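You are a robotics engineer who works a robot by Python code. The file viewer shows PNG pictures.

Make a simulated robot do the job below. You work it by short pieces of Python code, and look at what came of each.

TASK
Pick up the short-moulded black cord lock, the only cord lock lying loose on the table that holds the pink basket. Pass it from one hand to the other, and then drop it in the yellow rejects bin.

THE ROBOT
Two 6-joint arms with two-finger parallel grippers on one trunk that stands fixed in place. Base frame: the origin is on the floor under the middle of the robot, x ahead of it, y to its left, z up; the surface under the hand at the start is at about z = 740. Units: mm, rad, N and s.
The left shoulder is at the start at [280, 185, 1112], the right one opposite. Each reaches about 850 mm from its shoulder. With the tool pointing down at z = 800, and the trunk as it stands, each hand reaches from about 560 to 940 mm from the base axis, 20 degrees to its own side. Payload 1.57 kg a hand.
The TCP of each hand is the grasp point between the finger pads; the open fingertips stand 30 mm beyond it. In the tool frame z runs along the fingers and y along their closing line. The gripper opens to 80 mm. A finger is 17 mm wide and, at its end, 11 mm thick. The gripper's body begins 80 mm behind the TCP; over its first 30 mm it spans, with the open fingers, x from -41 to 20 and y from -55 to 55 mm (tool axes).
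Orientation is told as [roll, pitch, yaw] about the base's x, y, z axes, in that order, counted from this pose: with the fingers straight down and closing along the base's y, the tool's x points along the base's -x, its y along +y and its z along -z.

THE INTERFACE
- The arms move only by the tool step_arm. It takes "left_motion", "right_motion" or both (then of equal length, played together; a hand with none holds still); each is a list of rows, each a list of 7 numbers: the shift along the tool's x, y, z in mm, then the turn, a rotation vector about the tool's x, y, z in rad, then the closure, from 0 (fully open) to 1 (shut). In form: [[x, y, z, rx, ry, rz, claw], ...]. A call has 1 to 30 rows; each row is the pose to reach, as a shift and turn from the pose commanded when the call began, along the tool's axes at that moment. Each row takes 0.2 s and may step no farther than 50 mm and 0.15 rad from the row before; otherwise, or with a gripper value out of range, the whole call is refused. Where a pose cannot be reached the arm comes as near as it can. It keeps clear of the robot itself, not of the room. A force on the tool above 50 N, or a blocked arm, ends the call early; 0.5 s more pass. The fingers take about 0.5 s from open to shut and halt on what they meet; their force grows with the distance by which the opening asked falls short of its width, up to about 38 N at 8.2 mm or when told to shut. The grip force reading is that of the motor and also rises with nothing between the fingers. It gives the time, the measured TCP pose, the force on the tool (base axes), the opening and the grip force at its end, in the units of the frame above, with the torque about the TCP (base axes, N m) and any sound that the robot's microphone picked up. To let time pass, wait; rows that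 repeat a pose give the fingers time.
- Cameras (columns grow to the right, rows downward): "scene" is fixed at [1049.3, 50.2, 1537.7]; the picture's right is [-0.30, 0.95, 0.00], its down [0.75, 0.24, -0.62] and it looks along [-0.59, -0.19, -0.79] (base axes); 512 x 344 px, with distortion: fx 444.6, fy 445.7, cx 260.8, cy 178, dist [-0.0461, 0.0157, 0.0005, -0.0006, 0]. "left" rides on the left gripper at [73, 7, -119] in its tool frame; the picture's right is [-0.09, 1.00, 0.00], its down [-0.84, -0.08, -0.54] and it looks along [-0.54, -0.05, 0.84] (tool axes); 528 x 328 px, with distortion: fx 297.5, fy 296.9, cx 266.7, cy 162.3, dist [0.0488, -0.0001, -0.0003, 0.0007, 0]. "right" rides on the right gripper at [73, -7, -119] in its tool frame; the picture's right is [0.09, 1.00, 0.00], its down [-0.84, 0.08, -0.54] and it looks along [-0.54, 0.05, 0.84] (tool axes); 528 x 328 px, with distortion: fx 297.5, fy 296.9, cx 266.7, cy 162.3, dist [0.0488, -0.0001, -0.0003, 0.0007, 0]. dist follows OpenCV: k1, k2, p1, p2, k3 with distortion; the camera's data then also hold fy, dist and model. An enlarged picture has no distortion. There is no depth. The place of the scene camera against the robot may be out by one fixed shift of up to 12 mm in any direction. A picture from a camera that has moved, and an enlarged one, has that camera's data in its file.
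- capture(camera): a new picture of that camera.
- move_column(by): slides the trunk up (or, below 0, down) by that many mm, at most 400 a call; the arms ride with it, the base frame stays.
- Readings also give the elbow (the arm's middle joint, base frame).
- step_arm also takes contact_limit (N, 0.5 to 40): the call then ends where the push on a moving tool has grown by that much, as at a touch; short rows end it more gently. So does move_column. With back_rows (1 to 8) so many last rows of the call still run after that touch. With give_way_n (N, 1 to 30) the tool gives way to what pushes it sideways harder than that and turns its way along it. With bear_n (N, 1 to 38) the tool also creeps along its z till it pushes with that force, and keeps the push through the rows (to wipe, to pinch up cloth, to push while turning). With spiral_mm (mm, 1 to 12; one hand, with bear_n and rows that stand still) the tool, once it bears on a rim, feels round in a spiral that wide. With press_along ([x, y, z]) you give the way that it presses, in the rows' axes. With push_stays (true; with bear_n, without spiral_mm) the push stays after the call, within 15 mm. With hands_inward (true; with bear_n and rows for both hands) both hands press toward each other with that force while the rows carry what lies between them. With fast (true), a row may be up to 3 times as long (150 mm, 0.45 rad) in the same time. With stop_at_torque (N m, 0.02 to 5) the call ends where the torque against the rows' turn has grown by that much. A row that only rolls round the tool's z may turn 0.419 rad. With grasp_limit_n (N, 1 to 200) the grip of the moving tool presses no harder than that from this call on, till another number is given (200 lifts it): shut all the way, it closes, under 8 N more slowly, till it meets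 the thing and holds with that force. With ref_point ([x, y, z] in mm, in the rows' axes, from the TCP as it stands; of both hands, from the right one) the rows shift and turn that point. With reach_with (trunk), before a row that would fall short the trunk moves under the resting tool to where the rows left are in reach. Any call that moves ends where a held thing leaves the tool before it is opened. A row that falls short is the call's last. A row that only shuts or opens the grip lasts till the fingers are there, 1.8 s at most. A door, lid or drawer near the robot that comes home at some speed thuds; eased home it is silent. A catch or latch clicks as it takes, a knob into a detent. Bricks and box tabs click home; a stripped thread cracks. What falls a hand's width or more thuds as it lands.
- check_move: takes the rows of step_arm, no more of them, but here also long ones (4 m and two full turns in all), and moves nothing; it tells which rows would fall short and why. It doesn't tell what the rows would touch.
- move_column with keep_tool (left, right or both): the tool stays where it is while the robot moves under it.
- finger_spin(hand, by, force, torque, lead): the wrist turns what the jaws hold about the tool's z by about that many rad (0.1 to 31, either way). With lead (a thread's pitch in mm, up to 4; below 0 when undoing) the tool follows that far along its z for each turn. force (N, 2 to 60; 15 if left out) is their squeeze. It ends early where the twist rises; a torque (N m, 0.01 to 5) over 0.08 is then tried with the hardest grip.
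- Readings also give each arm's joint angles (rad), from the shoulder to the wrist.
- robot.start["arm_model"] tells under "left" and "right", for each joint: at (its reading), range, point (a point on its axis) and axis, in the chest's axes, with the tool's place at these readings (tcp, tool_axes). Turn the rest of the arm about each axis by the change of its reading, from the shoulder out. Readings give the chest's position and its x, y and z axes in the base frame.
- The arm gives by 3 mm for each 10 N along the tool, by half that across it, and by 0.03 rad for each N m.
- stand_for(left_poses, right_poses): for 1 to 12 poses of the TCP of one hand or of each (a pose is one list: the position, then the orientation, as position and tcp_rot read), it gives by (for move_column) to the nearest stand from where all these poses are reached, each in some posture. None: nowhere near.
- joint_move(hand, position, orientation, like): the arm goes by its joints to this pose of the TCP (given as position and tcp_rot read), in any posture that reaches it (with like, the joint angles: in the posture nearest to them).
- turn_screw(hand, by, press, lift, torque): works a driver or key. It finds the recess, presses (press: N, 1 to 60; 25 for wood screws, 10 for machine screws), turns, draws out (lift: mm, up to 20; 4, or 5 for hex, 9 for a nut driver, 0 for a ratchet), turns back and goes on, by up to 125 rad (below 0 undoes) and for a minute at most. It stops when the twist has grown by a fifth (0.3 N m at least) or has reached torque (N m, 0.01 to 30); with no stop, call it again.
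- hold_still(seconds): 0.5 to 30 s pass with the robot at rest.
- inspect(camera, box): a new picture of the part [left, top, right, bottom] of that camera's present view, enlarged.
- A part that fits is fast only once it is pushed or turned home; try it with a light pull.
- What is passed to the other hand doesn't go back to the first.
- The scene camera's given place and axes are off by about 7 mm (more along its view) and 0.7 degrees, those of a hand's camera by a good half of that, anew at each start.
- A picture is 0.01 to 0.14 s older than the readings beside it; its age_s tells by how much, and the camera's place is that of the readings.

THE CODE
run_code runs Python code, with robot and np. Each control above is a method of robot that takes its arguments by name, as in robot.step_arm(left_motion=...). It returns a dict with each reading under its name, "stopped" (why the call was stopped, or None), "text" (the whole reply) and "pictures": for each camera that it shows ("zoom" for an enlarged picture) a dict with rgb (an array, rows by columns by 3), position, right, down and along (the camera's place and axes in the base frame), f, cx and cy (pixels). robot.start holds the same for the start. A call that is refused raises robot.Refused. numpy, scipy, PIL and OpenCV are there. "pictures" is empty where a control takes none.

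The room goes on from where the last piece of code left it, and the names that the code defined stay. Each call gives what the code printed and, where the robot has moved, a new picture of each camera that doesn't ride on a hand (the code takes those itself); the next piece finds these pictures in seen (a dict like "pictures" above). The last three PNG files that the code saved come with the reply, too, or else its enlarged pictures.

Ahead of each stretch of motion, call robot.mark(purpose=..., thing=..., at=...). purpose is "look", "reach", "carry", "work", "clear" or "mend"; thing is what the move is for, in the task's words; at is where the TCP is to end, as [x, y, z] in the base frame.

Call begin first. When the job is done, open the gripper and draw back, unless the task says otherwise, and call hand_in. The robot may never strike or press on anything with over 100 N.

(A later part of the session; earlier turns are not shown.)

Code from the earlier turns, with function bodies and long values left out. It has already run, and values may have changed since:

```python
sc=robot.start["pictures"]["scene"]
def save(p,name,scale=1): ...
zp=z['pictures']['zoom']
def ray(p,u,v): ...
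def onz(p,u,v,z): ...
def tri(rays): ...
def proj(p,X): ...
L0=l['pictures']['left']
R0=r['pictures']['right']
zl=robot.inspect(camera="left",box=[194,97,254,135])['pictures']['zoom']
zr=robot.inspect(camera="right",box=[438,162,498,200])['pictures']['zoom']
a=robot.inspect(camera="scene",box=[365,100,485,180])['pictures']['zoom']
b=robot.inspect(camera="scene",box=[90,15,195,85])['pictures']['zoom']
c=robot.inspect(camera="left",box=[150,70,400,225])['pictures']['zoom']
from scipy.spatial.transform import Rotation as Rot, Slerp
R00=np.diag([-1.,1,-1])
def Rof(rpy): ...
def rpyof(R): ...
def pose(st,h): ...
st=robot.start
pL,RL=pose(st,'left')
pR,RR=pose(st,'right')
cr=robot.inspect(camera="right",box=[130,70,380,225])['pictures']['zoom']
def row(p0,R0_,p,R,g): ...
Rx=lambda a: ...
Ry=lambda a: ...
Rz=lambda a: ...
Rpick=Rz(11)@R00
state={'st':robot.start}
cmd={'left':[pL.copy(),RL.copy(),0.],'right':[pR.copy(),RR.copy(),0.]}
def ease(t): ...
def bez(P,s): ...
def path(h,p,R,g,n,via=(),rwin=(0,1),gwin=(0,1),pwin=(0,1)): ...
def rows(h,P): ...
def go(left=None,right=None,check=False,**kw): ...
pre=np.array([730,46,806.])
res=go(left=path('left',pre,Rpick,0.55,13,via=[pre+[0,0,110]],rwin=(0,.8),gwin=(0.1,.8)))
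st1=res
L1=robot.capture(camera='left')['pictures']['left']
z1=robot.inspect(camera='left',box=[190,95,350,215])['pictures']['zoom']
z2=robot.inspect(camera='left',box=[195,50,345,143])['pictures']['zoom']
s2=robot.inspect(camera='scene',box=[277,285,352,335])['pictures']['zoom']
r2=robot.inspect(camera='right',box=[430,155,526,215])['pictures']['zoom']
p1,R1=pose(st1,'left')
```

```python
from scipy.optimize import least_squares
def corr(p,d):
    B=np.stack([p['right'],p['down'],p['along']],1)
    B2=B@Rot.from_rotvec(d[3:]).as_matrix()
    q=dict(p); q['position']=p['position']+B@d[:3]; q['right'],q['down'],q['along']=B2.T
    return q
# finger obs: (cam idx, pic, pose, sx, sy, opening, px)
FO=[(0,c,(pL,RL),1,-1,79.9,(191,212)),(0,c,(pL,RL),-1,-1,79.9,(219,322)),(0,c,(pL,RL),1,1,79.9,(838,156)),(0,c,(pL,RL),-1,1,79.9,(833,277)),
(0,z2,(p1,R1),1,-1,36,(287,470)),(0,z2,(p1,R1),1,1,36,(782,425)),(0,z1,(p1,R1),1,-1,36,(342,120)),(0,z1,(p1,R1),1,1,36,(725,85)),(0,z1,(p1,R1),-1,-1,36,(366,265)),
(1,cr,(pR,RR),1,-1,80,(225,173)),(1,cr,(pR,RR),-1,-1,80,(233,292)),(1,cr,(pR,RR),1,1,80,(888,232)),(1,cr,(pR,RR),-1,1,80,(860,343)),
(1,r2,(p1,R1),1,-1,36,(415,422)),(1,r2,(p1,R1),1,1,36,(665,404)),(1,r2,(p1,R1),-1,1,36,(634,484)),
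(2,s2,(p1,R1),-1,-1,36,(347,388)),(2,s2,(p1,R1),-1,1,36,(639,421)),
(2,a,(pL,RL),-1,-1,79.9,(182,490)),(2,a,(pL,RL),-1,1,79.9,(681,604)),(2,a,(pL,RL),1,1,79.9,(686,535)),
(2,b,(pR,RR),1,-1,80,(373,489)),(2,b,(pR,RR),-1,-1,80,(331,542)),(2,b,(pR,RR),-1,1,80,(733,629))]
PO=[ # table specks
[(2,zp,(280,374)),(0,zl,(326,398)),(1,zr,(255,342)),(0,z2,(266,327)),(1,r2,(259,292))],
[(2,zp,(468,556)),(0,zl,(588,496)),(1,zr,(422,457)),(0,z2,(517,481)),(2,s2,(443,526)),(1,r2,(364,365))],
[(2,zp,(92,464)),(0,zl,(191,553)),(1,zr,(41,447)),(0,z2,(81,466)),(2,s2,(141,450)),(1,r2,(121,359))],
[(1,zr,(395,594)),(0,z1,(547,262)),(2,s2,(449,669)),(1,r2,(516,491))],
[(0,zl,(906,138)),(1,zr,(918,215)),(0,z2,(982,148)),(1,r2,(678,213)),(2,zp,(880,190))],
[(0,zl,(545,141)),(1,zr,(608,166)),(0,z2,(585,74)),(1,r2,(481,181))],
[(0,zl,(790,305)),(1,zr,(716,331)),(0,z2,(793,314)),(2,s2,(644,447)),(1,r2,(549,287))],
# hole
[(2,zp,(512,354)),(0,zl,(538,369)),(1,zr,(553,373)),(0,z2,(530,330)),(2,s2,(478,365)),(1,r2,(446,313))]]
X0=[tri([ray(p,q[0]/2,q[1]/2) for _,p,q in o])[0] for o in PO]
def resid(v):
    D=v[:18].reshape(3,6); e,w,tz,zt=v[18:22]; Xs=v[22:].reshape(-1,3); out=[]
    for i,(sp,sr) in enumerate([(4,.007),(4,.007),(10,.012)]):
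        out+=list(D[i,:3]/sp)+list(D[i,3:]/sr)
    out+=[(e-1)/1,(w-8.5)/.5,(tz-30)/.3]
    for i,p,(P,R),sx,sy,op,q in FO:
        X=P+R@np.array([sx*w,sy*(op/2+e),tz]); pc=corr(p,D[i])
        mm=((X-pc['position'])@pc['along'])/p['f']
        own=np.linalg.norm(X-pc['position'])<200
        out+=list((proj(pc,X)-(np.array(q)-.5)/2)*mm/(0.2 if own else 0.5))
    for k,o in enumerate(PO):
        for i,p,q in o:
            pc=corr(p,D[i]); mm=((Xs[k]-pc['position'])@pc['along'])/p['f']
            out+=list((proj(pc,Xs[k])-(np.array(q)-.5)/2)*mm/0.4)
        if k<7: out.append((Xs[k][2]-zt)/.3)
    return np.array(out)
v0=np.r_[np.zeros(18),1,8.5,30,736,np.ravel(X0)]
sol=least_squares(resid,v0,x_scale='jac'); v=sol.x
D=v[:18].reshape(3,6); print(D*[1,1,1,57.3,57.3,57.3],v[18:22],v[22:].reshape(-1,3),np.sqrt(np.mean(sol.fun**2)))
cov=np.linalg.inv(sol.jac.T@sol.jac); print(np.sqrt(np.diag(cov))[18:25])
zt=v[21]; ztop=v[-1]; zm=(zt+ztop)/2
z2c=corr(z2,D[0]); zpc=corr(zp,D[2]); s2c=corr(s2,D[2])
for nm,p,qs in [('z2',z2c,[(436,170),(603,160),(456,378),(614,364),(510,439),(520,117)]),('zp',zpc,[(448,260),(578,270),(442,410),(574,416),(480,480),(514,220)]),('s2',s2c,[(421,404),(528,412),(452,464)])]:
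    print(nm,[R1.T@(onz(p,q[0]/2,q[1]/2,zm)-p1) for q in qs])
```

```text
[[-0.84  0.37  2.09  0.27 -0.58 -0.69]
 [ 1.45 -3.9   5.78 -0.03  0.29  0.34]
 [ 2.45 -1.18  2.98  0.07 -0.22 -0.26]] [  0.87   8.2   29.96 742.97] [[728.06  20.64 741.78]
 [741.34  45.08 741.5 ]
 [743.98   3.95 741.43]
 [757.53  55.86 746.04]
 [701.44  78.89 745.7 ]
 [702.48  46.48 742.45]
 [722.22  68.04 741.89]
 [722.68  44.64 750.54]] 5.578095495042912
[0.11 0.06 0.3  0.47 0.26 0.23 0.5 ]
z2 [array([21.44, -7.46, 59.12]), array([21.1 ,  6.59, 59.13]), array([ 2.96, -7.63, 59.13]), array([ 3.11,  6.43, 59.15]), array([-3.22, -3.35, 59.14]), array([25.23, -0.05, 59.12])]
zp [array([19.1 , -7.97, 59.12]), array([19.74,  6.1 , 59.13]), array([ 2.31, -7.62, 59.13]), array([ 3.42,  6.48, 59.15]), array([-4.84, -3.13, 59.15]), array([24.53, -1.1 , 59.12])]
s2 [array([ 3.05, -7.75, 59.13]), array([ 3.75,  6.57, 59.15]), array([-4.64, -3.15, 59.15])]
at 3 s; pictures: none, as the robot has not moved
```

```python
PO[4]=PO[4][:4]
sol=least_squares(resid,v0,x_scale='jac',loss='soft_l1'); v=sol.x
D=v[:18].reshape(3,6); print(D*[1,1,1,57.3,57.3,57.3],v[18:22],v[22:].reshape(-1,3),np.sqrt(np.mean(sol.fun**2)))
print(sol.fun[21:21+2*len(FO)].reshape(-1,2).T); print(sol.fun[21+2*len(FO):])
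zt=v[21]; ztop=v[-1]; zm=(zt+ztop)/2
z2c=corr(z2,D[0]); zpc=corr(zp,D[2]); s2c=corr(s2,D[2])
for nm,p,qs in [('z2',z2c,[(436,170),(603,160),(456,378),(614,364),(510,439),(520,117)]),('zp',zpc,[(448,260),(578,270),(442,410),(574,416),(480,480),(514,220)]),('s2',s2c,[(421,404),(528,412),(452,464)])]:
    print(nm,[R1.T@(onz(p,q[0]/2,q[1]/2,zm)-p1) for q in qs])
```

```text
[[-1.59  0.1   2.1   0.16 -0.4  -0.01]
 [ 1.7  -4.96  5.56 -0.39  0.23 -0.09]
 [-4.47  0.31  1.11  0.19  0.27 -0.29]] [  0.9    8.19  29.97 739.52] [[728.55  21.61 739.5 ]
 [741.69  45.96 739.47]
 [744.22   4.64 739.47]
 [760.14  51.45 739.69]
 [706.49  83.14 739.5 ]
 [703.5   48.08 739.5 ]
 [722.84  69.32 739.5 ]
 [722.81  45.3  749.79]] 5.970847425093966
[[-0.5  -1.18 -1.37 -2.45  0.58  1.76  0.18  1.65  0.13  0.23 -0.17  0.07
  -0.16  0.73  0.3   0.11  0.38  0.32 -0.05 -0.46 -0.22 -0.01 -0.25  0.3 ]
 [ 0.24  0.96  1.19 -1.38 -0.38  0.18 -0.69 -0.07 -0.29  0.54  0.18 -0.9
  -0.15  0.07  0.1   0.23  0.42  0.91 -0.19  0.63 -0.37 -0.14 -0.32  0.19]]
[ -0.12   0.02   0.12   0.09   0.29  -0.26  -0.1   -0.17  -0.17   0.34
  -0.04   0.02  -0.17  -0.     0.14   0.15  -0.27   0.12   0.16  -0.14
  -0.06  -0.07   0.21  -0.15  -0.37  -0.72   0.3   -0.13  -0.26  -0.22
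   0.06   0.49  -0.06   0.22   0.4    0.13  -0.14   0.41   0.07   0.46
   0.73   0.21  -0.01 -72.5  -16.37   0.58  -0.03  -0.02   0.18   0.06
  -0.    -0.12  -0.16   0.12  -0.06  -0.01  -0.18  -0.05  -0.05   0.03
  -0.12   0.01   0.42  -0.05  -0.16   0.07  -0.03   0.12   0.09  -0.07
  -0.04   0.07   0.14  -0.09  -0.05   0.28  -0.02  -0.21  -0.13  -0.3
   0.19   0.2   -0.14   0.18  -0.08  -0.15   0.2 ]
z2 [array([20.81, -7.16, 61.22]), array([20.31,  7.04, 61.23]), array([ 2.1 , -7.48, 61.24]), array([ 2.08,  6.74, 61.25]), array([-4.21, -3.21, 61.25]), array([24.55,  0.36, 61.22])]
zp [array([19.75, -7.44, 61.22]), array([20.37,  6.72, 61.23]), array([ 2.85, -7.17, 61.24]), array([ 3.94,  7.01, 61.25]), array([-4.35, -2.7 , 61.25]), array([25.2 , -0.5 , 61.22])]
s2 [array([ 3.6 , -7.3 , 61.23]), array([ 4.27,  7.1 , 61.25]), array([-4.15, -2.71, 61.25])]
at 3 s; pictures: none, as the robot has not moved
```

```python
PO[3]=PO[3][:3]
sol=least_squares(resid,v,x_scale='jac',loss='soft_l1'); v=sol.x; D=v[:18].reshape(3,6); print(v[18:22],v[-3:])
tgt=cmd['left'][0]+Rpick@np.array([3.5,-0.25,34.9])
robot.mark(purpose="reach",thing="short-moulded black cord lock",at=[float(x) for x in tgt])
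res=go(left=path('left',tgt,Rpick,0.62,6),contact_limit=5)
st2=res; p2,R2=pose(res,'left')
z3=robot.inspect(camera='left',box=[195,70,345,163])['pictures']['zoom']; save(z3,'z3.png',2)
r3=robot.inspect(camera='right',box=[430,155,526,215])['pictures']['zoom']; save(r3,'r3.png',2)
```

```text
[  0.9    8.19  29.97 739.46] [722.83  45.31 749.79]
time_s: 5.0
left_position: [726.8, 44.3, 770.5]
left_tcp_rot: [0.001, 0.001, 0.189]
left_contact_force: [0.4, -0.3, 0.3]
left_ft_torque: [0.01, -0.02, -0.01]
left_opening: 29.9
left_grip_force: 0.1
left_joint angles: [-0.304, 1.068, 0.0, 1.602, -0.002, 0.473, 0.494]
left_elbow: [568.9, 95.3, 1239.5]
right_position: [505.7, -339.5, 1065.5]
right_tcp_rot: [0.001, -0.001, 0.002]
right_contact_force: [0.0, 0.3, -0.7]
right_ft_torque: [0.01, -0.01, 0.02]
right_opening: 80.0
right_grip_force: 0.0
right_joint angles: [0.599, -0.044, 0.0, 2.272, 0.0, 0.913, -0.599]
right_elbow: [296.8, -194.9, 1441.7]
left joints allow a turn about the tool's z of: [3.491, -2.443]
trunk travel left (down, up): [-707.0, 283.0]
chest position: [281.0, 0.4, 1111.3]
chest axes: [[1.0, 0.0, -0.0001], [0.0, 1.0, 0.0], [0.0001, 0.0, 1.0]]
at 5 s; pictures: scene, z3.png, r3.png
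```

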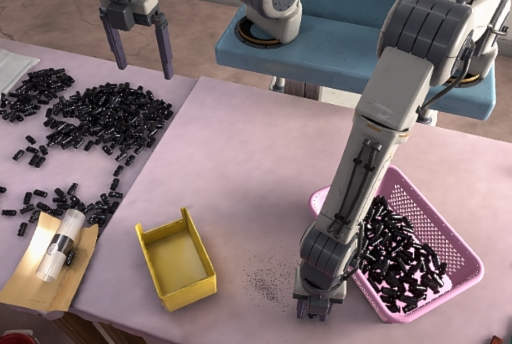

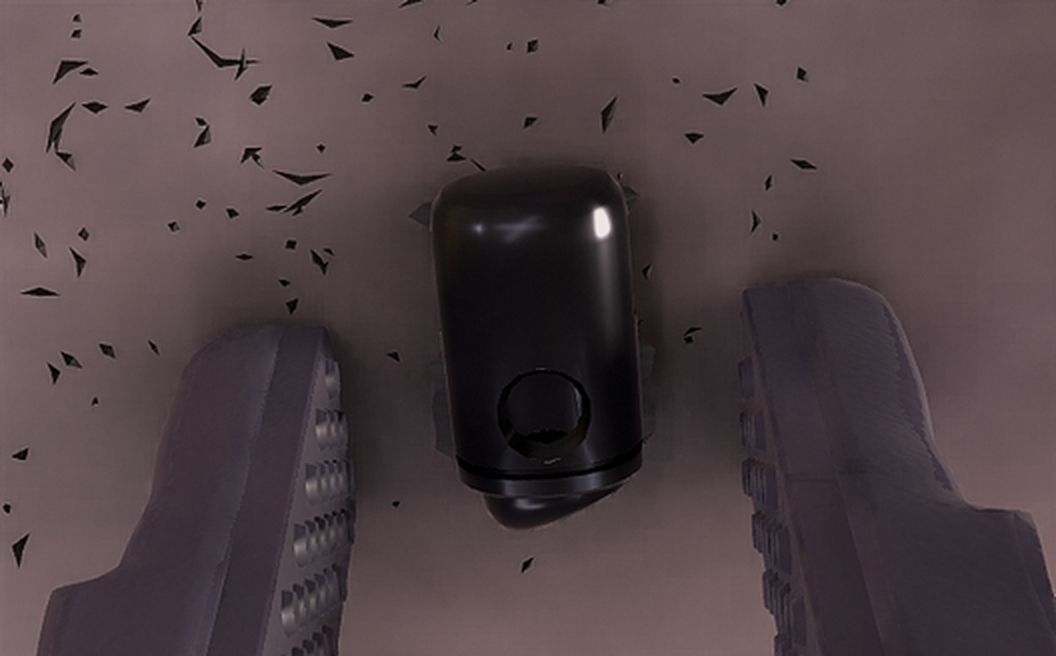

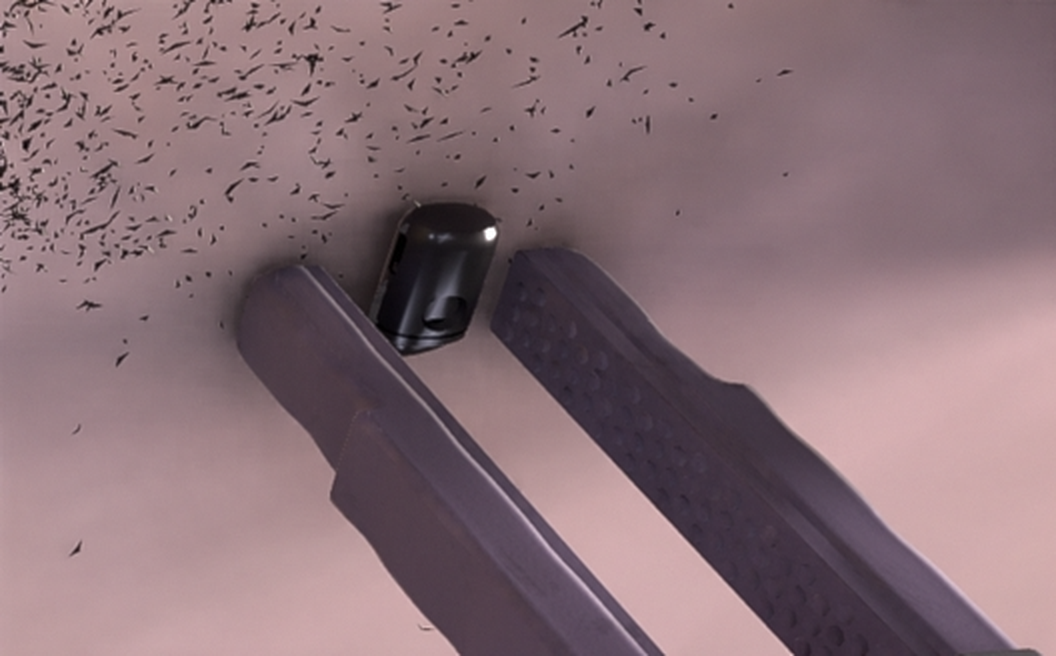

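```python
res=go(left=[(cmd['left'][0],cmd['left'][1],1.0)],grasp_limit_n=16)
st3=res; p3,R3=pose(res,'left')
z4=robot.inspect(camera='left',box=[195,70,345,163])['pictures']['zoom']; save(z4,'z4.png',2)
r4=robot.inspect(camera='right',box=[430,155,526,215])['pictures']['zoom']; save(r4,'r4.png',2)
```

```text
time_s: 6.2
left_position: [726.8, 44.2, 770.9]
left_tcp_rot: [0.002, 0.001, 0.198]
left_contact_force: [-0.3, -0.1, 0.2]
left_mean force: [-0.02, 0.01, 0.12]
left_ft_torque: [-0.01, 0.0, 0.02]
left_opening: 14.3
left_grip_force: 15.2
left_joint angles: [-0.304, 1.068, 0.0, 1.602, -0.002, 0.473, 0.503]
left_elbow: [568.9, 95.3, 1239.5]
right_position: [505.7, -339.5, 1065.5]
right_tcp_rot: [0.001, -0.001, 0.002]
right_contact_force: [-0.1, -0.5, -0.4]
right_mean force: [-0.04, 0.08, 0.09]
right_ft_torque: [0.01, -0.03, 0.01]
right_opening: 80.0
right_grip_force: 0.1
right_joint angles: [0.599, -0.044, 0.0, 2.272, 0.0, 0.913, -0.599]
right_elbow: [296.8, -194.9, 1441.7]
left joints allow a turn about the tool's z of: [3.491, -2.443]
trunk travel left (down, up): [-707.0, 283.0]
chest position: [281.0, 0.4, 1111.3]
chest axes: [[1.0, 0.0, -0.0001], [0.0, 1.0, 0.0], [0.0001, 0.0, 1.0]]
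at 6 s; pictures: scene, z4.png, r4.png
```

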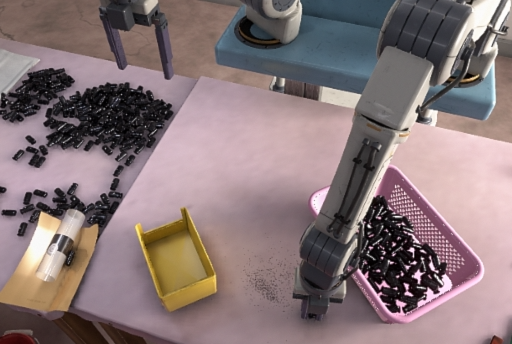

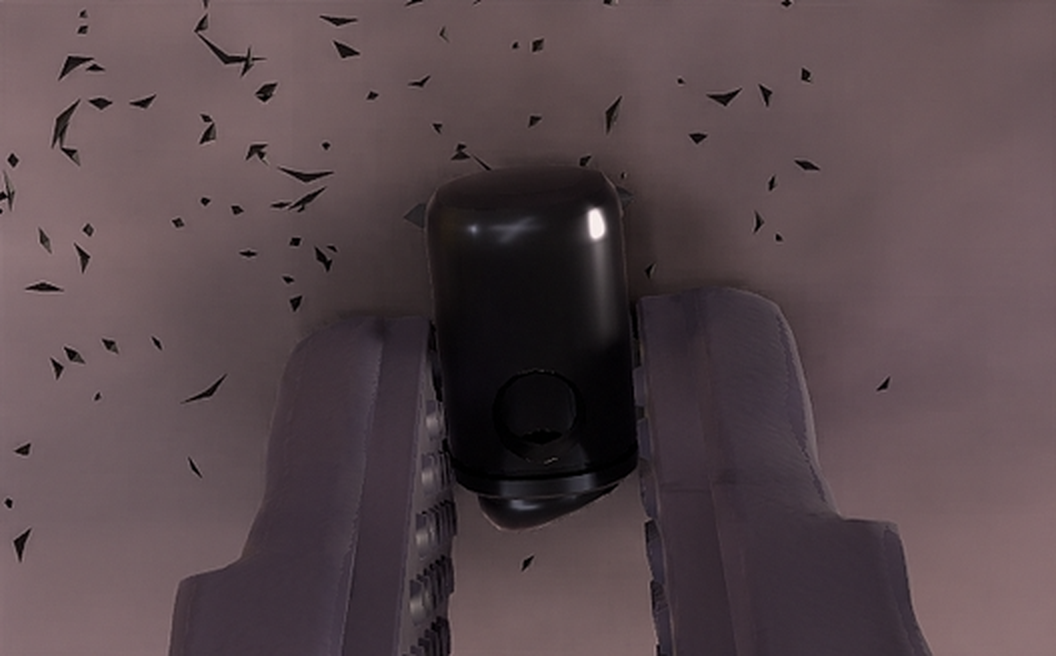

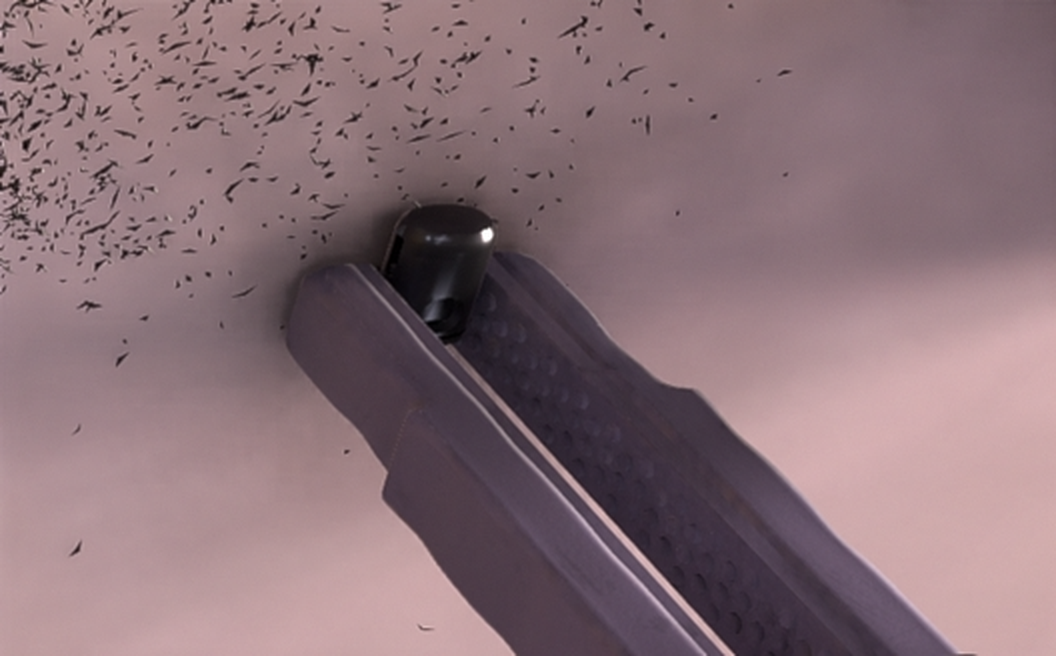

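```python
AM=robot.start['arm_model']; CH=np.array([281,0.4,1111.3])
def fk(h,q):
    m=AM[h]; R=np.eye(3); t=np.zeros(3); pts=[]
    for i in range(7):
        P=np.array(m['point'][i]); pts.append(R@P+t+CH)
        Ri=Rot.from_rotvec(np.array(m['axis'][i])*(q[i]-m['at'][i])).as_matrix()
        t=t+R@(P-Ri@P); R=R@Ri
    return R@np.array(m['tcp'])+t+CH, R@np.array(m['tool_axes']).T, pts
def ik(h,p,R,q0):
    def f(q):
        a,b,_=fk(h,q); return np.r_[(a-p)/200,Rot.from_matrix(R.T@b).as_rotvec(),1e-3*(q-q0)]
    return least_squares(f,q0).x
def jpath(h,P):
    q=np.array(state['st'][h+'_joint angles'],float); out=[]
    for p,R,g in P: q=ik(h,p,R,q); out.append(q)
    return np.array(out)
H=np.array([690,-60,870.])
RLh=Rx(-45)@Rz(90)@R00; RRh=Rx(45)@R00; RRh2=Rx(45)@Rz(-90)@R00
pLh=H-RLh@np.array([8.5,0,26]); pRh=H-RRh@np.array([0,0,32.3])
PLh=path('left',pLh,RLh,1.0,20,via=[cmd['left'][0]+[0,0,120]],rwin=(.1,1))
print(jpath('left',PLh)[1::2])
for RRx in (RRh,RRh2):
    PRh=path('right',pRh-35*RRx[:,2],RRx,.6,20,via=[pRh-140*RRx[:,2]],gwin=(.2,.9))
    print(jpath('right',PRh)[1::2])
```

```text
[[-0.31  1.05 -0.    1.62  0.    0.48  0.5 ]
 [-0.29  1.01 -0.    1.63  0.05  0.52  0.48]
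 [-0.27  0.96 -0.    1.62  0.18  0.6   0.47]
 [-0.23  0.93 -0.    1.62  0.33  0.69  0.49]
 [-0.19  0.9  -0.    1.63  0.51  0.76  0.54]
 [-0.16  0.88 -0.    1.67  0.7   0.8   0.58]
 [-0.14  0.86 -0.    1.74  0.91  0.8   0.6 ]
 [-0.14  0.86 -0.    1.82  1.11  0.8   0.58]
 [-0.15  0.86 -0.    1.88  1.27  0.8   0.55]
 [-0.15  0.86 -0.    1.9   1.34  0.8   0.54]]
[[ 0.57 -0.02  0.    2.26  0.03  0.91 -0.59]
 [ 0.5   0.05  0.    2.23  0.09  0.9  -0.56]
 [ 0.41  0.16  0.    2.17  0.2   0.89 -0.55]
 [ 0.34  0.28  0.    2.1   0.34  0.88 -0.57]
 [ 0.28  0.41  0.    2.03  0.5   0.88 -0.64]
 [ 0.24  0.52  0.    1.98  0.65  0.89 -0.73]
 [ 0.22  0.62  0.    1.94  0.8   0.91 -0.83]
 [ 0.21  0.7   0.    1.92  0.91  0.93 -0.92]
 [ 0.2   0.76  0.    1.91  0.98  0.96 -0.98]
 [ 0.2   0.77 -0.    1.9   1.    0.96 -1.01]]
[[ 0.56 -0.01  0.    2.25  0.01  0.92 -0.53]
 [ 0.47  0.08  0.    2.19  0.04  0.95 -0.34]
 [ 0.37  0.21  0.    2.1   0.12  0.99 -0.13]
 [ 0.3   0.36  0.    1.99  0.24  1.03  0.08]
 [ 0.25  0.49  0.    1.89  0.38  1.06  0.26]
 [ 0.23  0.6   0.    1.84  0.54  1.06  0.41]
 [ 0.21  0.68  0.    1.83  0.7   1.03  0.5 ]
 [ 0.2   0.73 -0.    1.86  0.85  1.    0.55]
 [ 0.2   0.76 -0.    1.89  0.96  0.97  0.56]
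 [ 0.2   0.77  0.    1.9   1.    0.96  0.56]]
at 6 s; pictures: none, as the robot has not moved
```

```python
PRh=path('right',pRh-25*RRh[:,2],RRh,.6,20,via=[pRh-140*RRh[:,2]],gwin=(.2,.9))
ck=go(left=PLh,right=PRh,check=True)
if 'every row is in reach' in ck['text']:
    robot.mark(purpose="carry",thing="short-moulded black cord lock, to the other hand",at=[float(x) for x in pLh])
    res=go(left=PLh,right=PRh); st4=res
    z5=robot.inspect(camera='left',box=[170,30,380,160])['pictures']['zoom']; save(z5,'z5.png',2)
    r5=robot.inspect(camera='right',box=[175,65,345,171])['pictures']['zoom']; save(r5,'r5.png',2)
    u,w=proj(sc,H)
    s5=robot.inspect(camera='scene',box=[int(u-52),int(w-40),int(u+38),int(w+20)])['pictures']['zoom']; save(s5,'s5.png',2)
```

```text
every row is in reach
time_s: 10.6
left_position: [693.2, -34.8, 882.0]
left_tcp_rot: [0.001, 0.781, 1.572]
left_contact_force: [-0.1, 0.2, 0.3]
left_ft_torque: [0.01, 0.02, 0.01]
left_opening: 14.2
left_grip_force: 15.0
left_joint angles: [-0.148, 0.866, 0.0, 1.888, 1.33, 0.801, 0.55]
left_elbow: [551.8, 143.2, 1297.6]
right_position: [691.4, -100.7, 911.6]
right_tcp_rot: [0.778, 0.0, 0.0]
right_contact_force: [0.2, 0.8, 0.2]
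right_ft_torque: [-0.03, 0.01, 0.01]
right_opening: 32.2
right_grip_force: 0.1
right_joint angles: [0.178, 0.789, 0.0, 1.899, 1.021, 0.946, -1.011]
right_elbow: [533.8, -232.6, 1316.1]
left joints allow a turn about the tool's z of: [3.491, -2.443]
right joints allow a turn about the tool's z of: [4.014, -1.92]
trunk travel left (down, up): [-707.0, 283.0]
chest position: [281.0, 0.4, 1111.3]
chest axes: [[1.0, 0.0, -0.0001], [0.0, 1.0, 0.0], [0.0001, 0.0, 1.0]]
at 11 s; pictures: scene, z5.png, r5.png, s5.png
```

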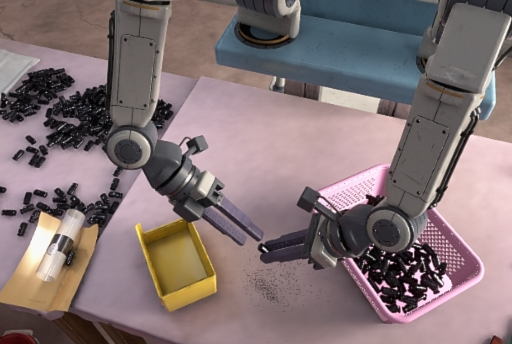

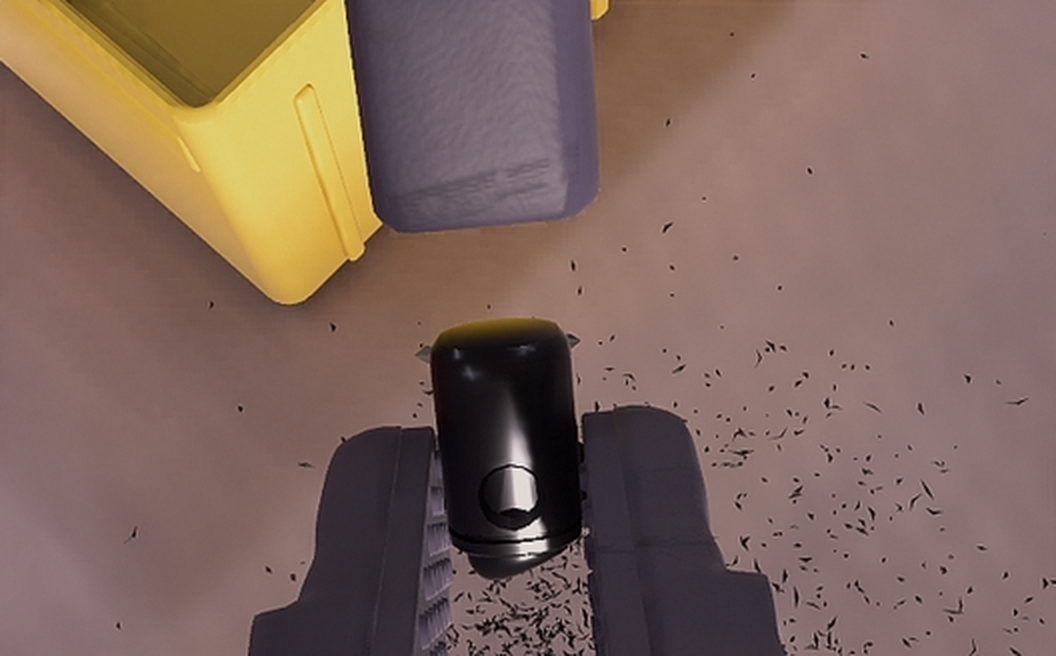

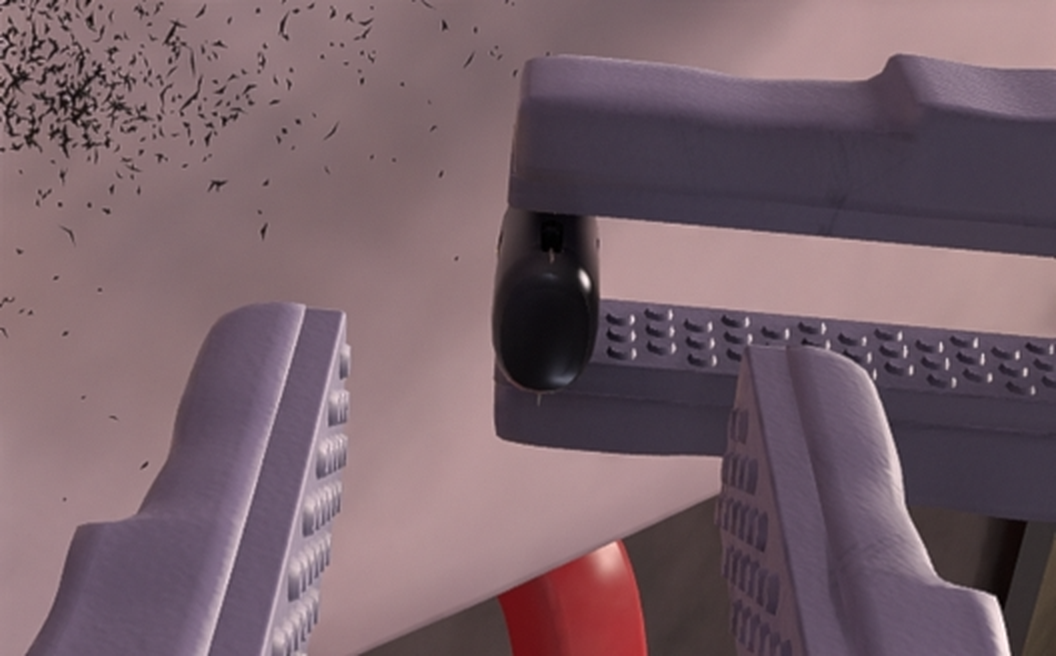

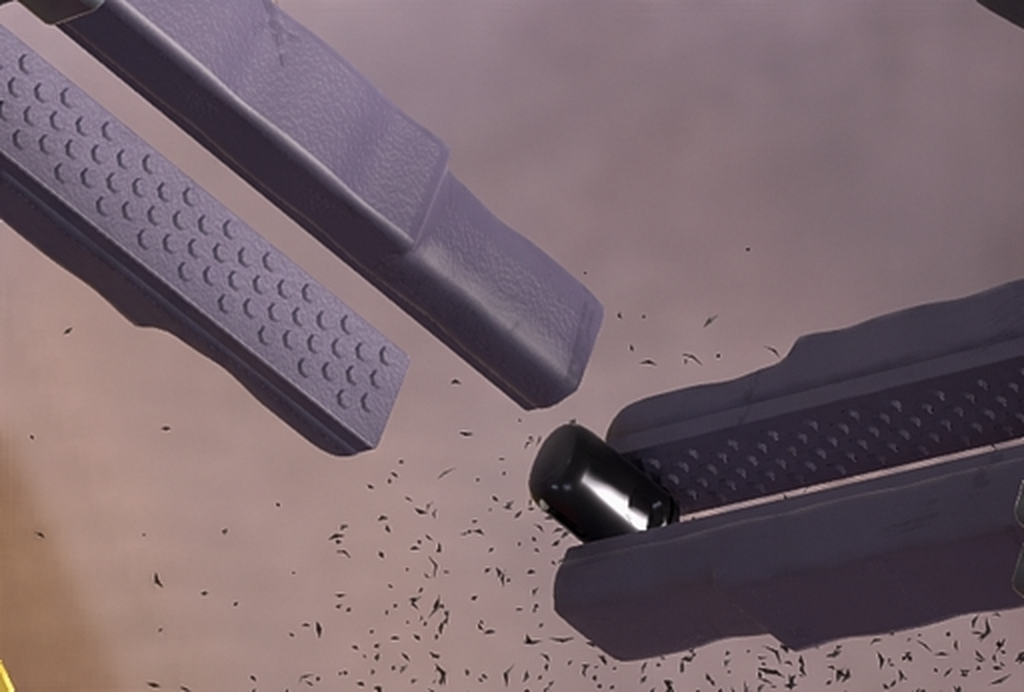

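```python
pl,Rl=pose(st4,'left'); pr,Rr=pose(st4,'right')
inR=lambda X:Rr.T@(X-pr); inL=lambda X:Rl.T@(X-pl)
print('by readings: edge',inR(pl+Rl@[8.5,0,26]),'end',inR(pl+Rl@[21,0,26]))
z5c,r5c,s5c=corr(z5,D[0]),corr(r5,D[1]),corr(s5,D[2])
for t in [(8.2,-8,30),(8.2,8,30)]:
    X=pl+Rl@t; print('L',t,proj(z5c,X)*2,proj(r5c,X)*2,proj(s5c,X)*2)
for t in [(8.2,-17,30),(-8.2,-17,30),(8.2,17,30),(-8.2,17,30)]:
    X=pr+Rr@t; print('R',t,proj(z5c,X)*2,proj(r5c,X)*2,proj(s5c,X)*2)
for o in [[(z5c,(415,354)),(r5c,(539,404)),(s5c,(541,516))],[(z5c,(580,341)),(r5c,(552,250)),(s5c,(575,420))]]:
    X,e=tri([ray(p,q[0]/2,q[1]/2) for p,q in o]); print(inR(X),inL(X),e)
print(cmd['right'][0],pr)
```

```text
by readings: edge [-1.8   0.07 59.14] end [-1.81 -0.08 46.65]
L (8.2, -8, 30) [418.92 435.68] [513.09 379.24] [562.69 556.27]
L (8.2, 8, 30) [570.27 422.75] [526.23 232.5 ] [595.01 466.33]
R (8.2, -17, 30) [566.22 100.28] [367.05 329.97] [409.65 361.72]
R (-8.2, -17, 30) [405.83 115.78] [360.13 499.31] [373.94 452.84]
R (8.2, 17, 30) [582.12 196.4 ] [769.24 365.  ] [564.07 321.78]
R (-8.2, 17, 30) [385.2  214.71] [740.67 530.47] [529.28 415.27]
[-8.48 -1.3  50.43] [17.24 -6.67 27.27] [np.float64(1.0357265970558285), np.float64(0.6518596911348544), np.float64(0.6931233311686018)]
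[ 8.11 -1.33 50.28] [17.37  9.93 27.3 ] [np.float64(0.7694032462695652), np.float64(0.355830070324231), np.float64(0.692669513746883)]
[ 690.   -100.52  910.52] [ 691.4 -100.7  911.6]
at 11 s; pictures: none, as the robot has not moved
```

```python
def intool(p,P,R):
    q=dict(p); q['position']=R.T@(p['position']-P)
    for k in ('right','down','along'): q[k]=R.T@p[k]
    return q
np.set_printoptions(precision=3)
for nm,p,P in [('c',c,(pL,RL)),('z2',z2,(p1,R1)),('z4',z4,(p3,R3)),('z5',z5,(pl,Rl)),('cr',cr,(pR,RR)),('r5',r5,(pr,Rr))]:
    q=intool(p,*P); print(nm,q['position'],q['right'],q['along'],p['f'],p['cx'],p['cy'])
# local fit: left-hand pose offset + small camera offsets, right hand as the reference
obsL=[(0,(8.2,-8.05,30),(432,428)),(0,(8.2,8.05,30),(583,413)),(1,(8.2,8.05,30),(509,207)),(1,(8.2,-8.05,30),(496,360)),(2,(8.2,-8.05,30),(568,548))]
obsR=[(1,(8.2,-17,30),(346,312)),(1,(8.2,17,30),(749,347)),(1,(-8.2,17,30),(720,514)),(2,(8.2,-17,30),(409,358)),(2,(-8.2,-17,30),(374,448)),(2,(-8.2,17,30),(528,410))]
obsP=[[(0,(415,354)),(1,(539,404)),(2,(541,516))],[(0,(580,341)),(1,(552,250)),(2,(575,420))]]
cams=[z5c,r5c,s5c]
def res2(v):
    d=v[:18].reshape(3,6); cs=[corr(p,k) for p,k in zip(cams,d)]
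    out=list((d/[1.5,1.5,1.5,.006,.006,.006]).ravel())+list(v[18:21]/2)
    def e(i,X,q):
        p=cs[i]; return list((proj(p,X)-(np.array(q)-.5)/2)*((X-p['position'])@p['along'])/p['f']/.25)
    for i,t,q in obsL: out+=e(i,pl+v[18:21]+Rl@t,q)
    for i,t,q in obsR: out+=e(i,pr+Rr@t,q)
    for k,o in enumerate(obsP):
        for i,q in o: out+=e(i,v[21+3*k:24+3*k],q)
    return np.array(out)
s_=least_squares(res2,np.r_[np.zeros(21),H,H],x_scale='jac',loss='soft_l1'); w=s_.x
print(s_.fun[21:],w[18:21])
print('edge',inR(pl+w[18:21]+Rl@[8.5,0,26]),'flash',inR(w[21:24]),inR(w[24:27]),inL(w[21:24]-w[18:21]),inL(w[24:27]-w[18:21]))
```

```text
c [  73.327    6.827 -119.727] [-0.089  0.996  0.   ] [-0.54  -0.049  0.84 ] 631.4 247.0 195.2
z2 [  72.517    6.276 -119.666] [-0.092  0.996 -0.001] [-0.538 -0.049  0.842] 1050.8 252.5 395.5
z4 [  71.914    6.892 -119.715] [-0.091  0.996  0.001] [-0.538 -0.05   0.842] 1050.8 252.5 325.3
z5 [  73.223    7.981 -118.762] [-0.091  0.996  0.001] [-0.538 -0.05   0.841] 752.8 243.5 333.0
cr [  72.293   -6.235 -120.079] [ 0.091  0.996 -0.   ] [-0.539  0.049  0.841] 631.4 288.4 195.2
r5 [  73.7     -8.731 -119.228] [ 0.093  0.996 -0.002] [-0.539  0.052  0.841] 924.2 284.7 301.2
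[-0.21  -0.633  0.362  0.199  0.286  0.229  0.452 -1.491 -0.773  1.043
 -0.045  0.029 -0.085  0.078  0.378 -0.131 -0.014 -0.42  -0.349  0.253
  0.354  0.345 -0.117  0.663 -1.007  1.038  0.496 -1.743 -0.068 -0.11
 -0.096  0.015  0.197 -0.027] [-0.678  0.496 -0.279]
edge [-1.125  0.226 59.691] flash [-9.598  0.393 50.43 ] [ 6.9    0.37  50.389] [17.766 -8.465 25.722] [17.793  8.033 25.748]
at 11 s; pictures: none, as the robot has not moved
```

```python
np.set_printoptions(precision=2)
tgt=cmd['right'][0]+RRh@np.array([-1.5,0.3,26.8])
robot.mark(purpose="reach",thing="short-moulded black cord lock, in the left hand",at=[float(x) for x in tgt])
P=path('right',tgt,RRh,0.68,6)
ck=go(right=P,check=True)
if 'every row is in reach' in ck['text']:
    res=go(right=P,contact_limit=4); st5=res
    z6=robot.inspect(camera='left',box=[170,60,380,190])['pictures']['zoom']; save(z6,'z6.png',2)
    r6=robot.inspect(camera='right',box=[175,75,345,181])['pictures']['zoom']; save(r6,'r6.png',2)
    u,w_=proj(sc,H)
    s6=robot.inspect(camera='scene',box=[int(u-45),int(w_-35),int(u+45),int(w_+25)])['pictures']['zoom']; save(s6,'s6.png',2)
    pl,Rl=pose(res,'left'); pr,Rr=pose(res,'right')
    print('by readings: edge',inR(pl+Rl@[8.5,0,26]),'end',inR(pl+Rl@[21,0,26]))
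```

```text
every row is in reach
time_s: 12.4
left_position: [693.2, -34.7, 882.0]
left_tcp_rot: [0.001, 0.781, 1.572]
left_contact_force: [0.2, -0.5, 0.6]
left_ft_torque: [-0.01, -0.01, -0.04]
left_opening: 14.2
left_grip_force: 15.3
left_joint angles: [-0.148, 0.866, 0.0, 1.888, 1.328, 0.801, 0.55]
left_elbow: [551.8, 143.2, 1297.6]
right_position: [691.4, -82.0, 892.9]
right_tcp_rot: [0.787, 0.003, 0.0]
right_contact_force: [-0.3, -0.5, -0.1]
right_ft_torque: [0.0, 0.02, -0.01]
right_opening: 26.1
right_grip_force: 0.1
right_joint angles: [0.134, 0.838, 0.0, 1.899, 1.089, 0.913, -1.052]
right_elbow: [545.0, -225.0, 1302.2]
right joints allow a turn about the tool's z of: [4.014, -1.92]
trunk travel left (down, up): [-707.0, 283.0]
chest position: [281.0, 0.4, 1111.3]
chest axes: [[1.0, 0.0, -0.0001], [0.0, 1.0, 0.0], [0.0001, 0.0, 1.0]]
by readings: edge [-1.87 -0.35 32.76] end [-1.86 -0.38 20.26]
at 12 s; pictures: scene, z6.png, r6.png, s6.png
```

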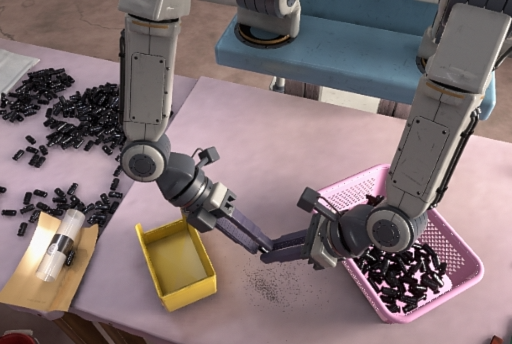

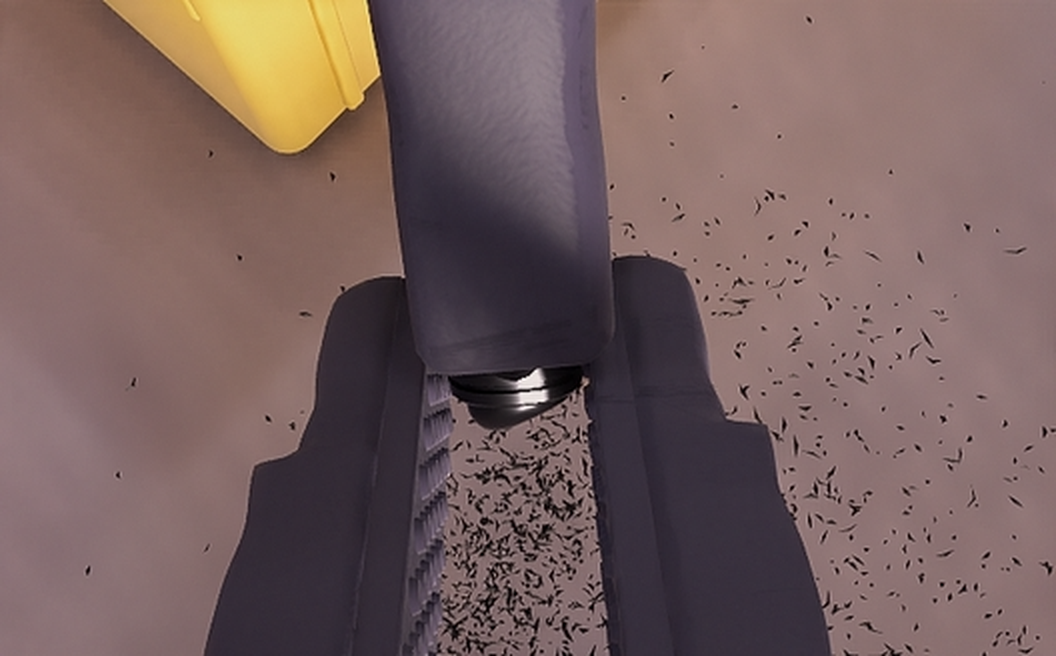

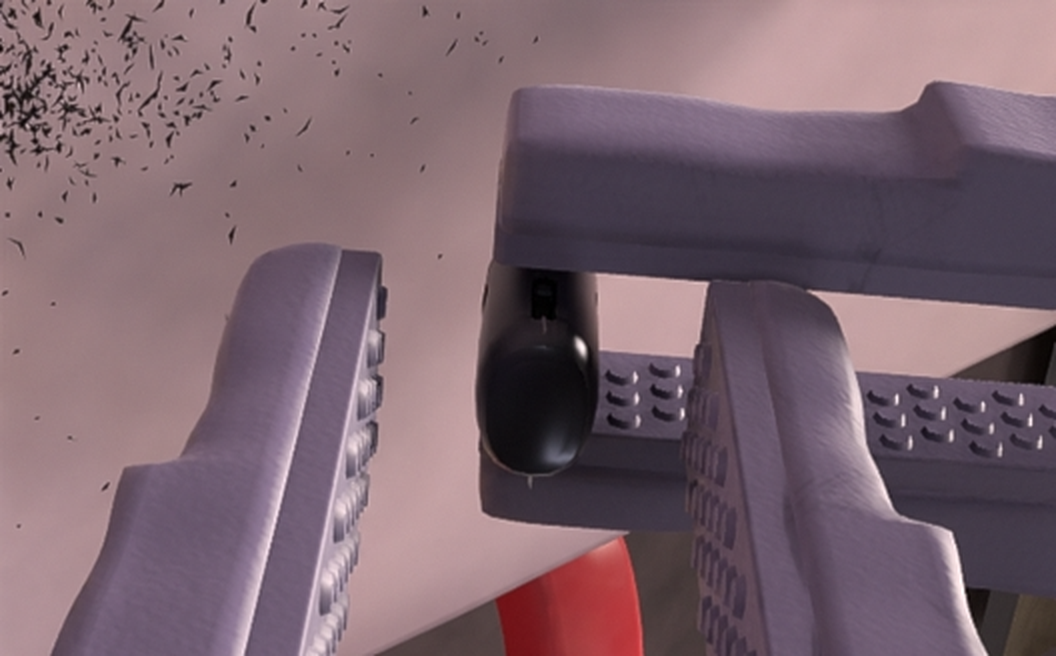

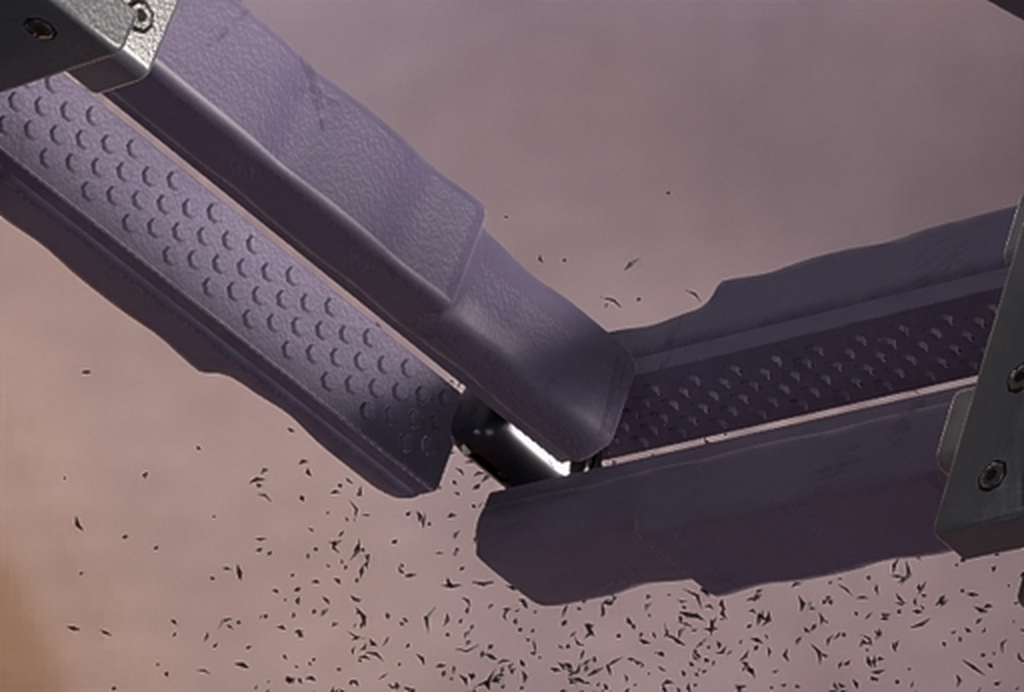

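```python
res=go(right=[(cmd['right'][0],cmd['right'][1],1.0)],grasp_limit_n=16); st6=res
r7=robot.inspect(camera='right',box=[175,75,345,181])['pictures']['zoom']; save(r7,'r7.png',2)
s7=robot.inspect(camera='scene',box=[int(u-45),int(w_-35),int(u+45),int(w_+25)])['pictures']['zoom']; save(s7,'s7.png',2)
sb=robot.inspect(camera='scene',box=[95,200,265,315])['pictures']['zoom']; save(sb,'sb.png',2)
scc=corr(sc,D[2]);R0c=corr(R0,D[1]);L0c=corr(L0,D[0])
print(tri([ray(scc,487/3,890/3),ray(R0c,648/2,463/2),ray(L0c,158/2,382/2)]))
print(tri([ray(scc,646/3,826/3),ray(L0c,243/2,265/2)]))
print(tri([ray(scc,413/3,678/3),ray(R0c,537/2,345/2)]))
for q in [(487,890),(646,826),(413,678),(551,626)]: print(onz(scc,q[0]/3,q[1]/3,813))
```

```text
time_s: 13.7
left_position: [693.3, -34.6, 882.0]
left_tcp_rot: [0.001, 0.781, 1.572]
left_contact_force: [0.3, 0.0, -0.4]
left_mean force: [0.32, 0.07, 0.15]
left_ft_torque: [0.01, -0.01, 0.0]
left_opening: 14.2
left_grip_force: 15.2
left_joint angles: [-0.148, 0.866, 0.0, 1.888, 1.328, 0.801, 0.55]
left_elbow: [551.8, 143.2, 1297.6]
right_position: [691.6, -82.2, 893.3]
right_tcp_rot: [0.786, 0.002, 0.0]
right_contact_force: [-0.5, -0.1, 0.4]
right_mean force: [0.12, 0.13, -0.12]
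right_ft_torque: [0.01, -0.02, 0.01]
right_opening: 9.8
right_grip_force: 18.3
right_joint angles: [0.134, 0.838, 0.0, 1.899, 1.087, 0.913, -1.049]
right_elbow: [543.2, -218.2, 1304.7]
right joints allow a turn about the tool's z of: [4.014, -1.92]
trunk travel left (down, up): [-707.0, 283.0]
chest position: [281.0, 0.4, 1111.3]
chest axes: [[1.0, 0.0, -0.0001], [0.0, 1.0, 0.0], [0.0001, 0.0, 1.0]]
(array([ 803.78, -206.69,  813.21]), [np.float64(1.1435035053964377), np.float64(1.200845420613084), np.float64(1.3075549396549067)])
(array([ 723.13, -135.33,  769.02]), [np.float64(9.934503865516461), np.float64(9.934503865516632)])
(array([ 687.77, -314.38,  812.28]), [np.float64(1.2762865896295081), np.float64(1.2762865896295768)])
[ 802.84 -206.02  813.  ]
[ 737.26 -133.94  813.  ]
[ 687.74 -312.76  813.  ]
[ 623.52 -245.18  813.  ]
at 14 s; pictures: scene, r7.png, s7.png, sb.png
```

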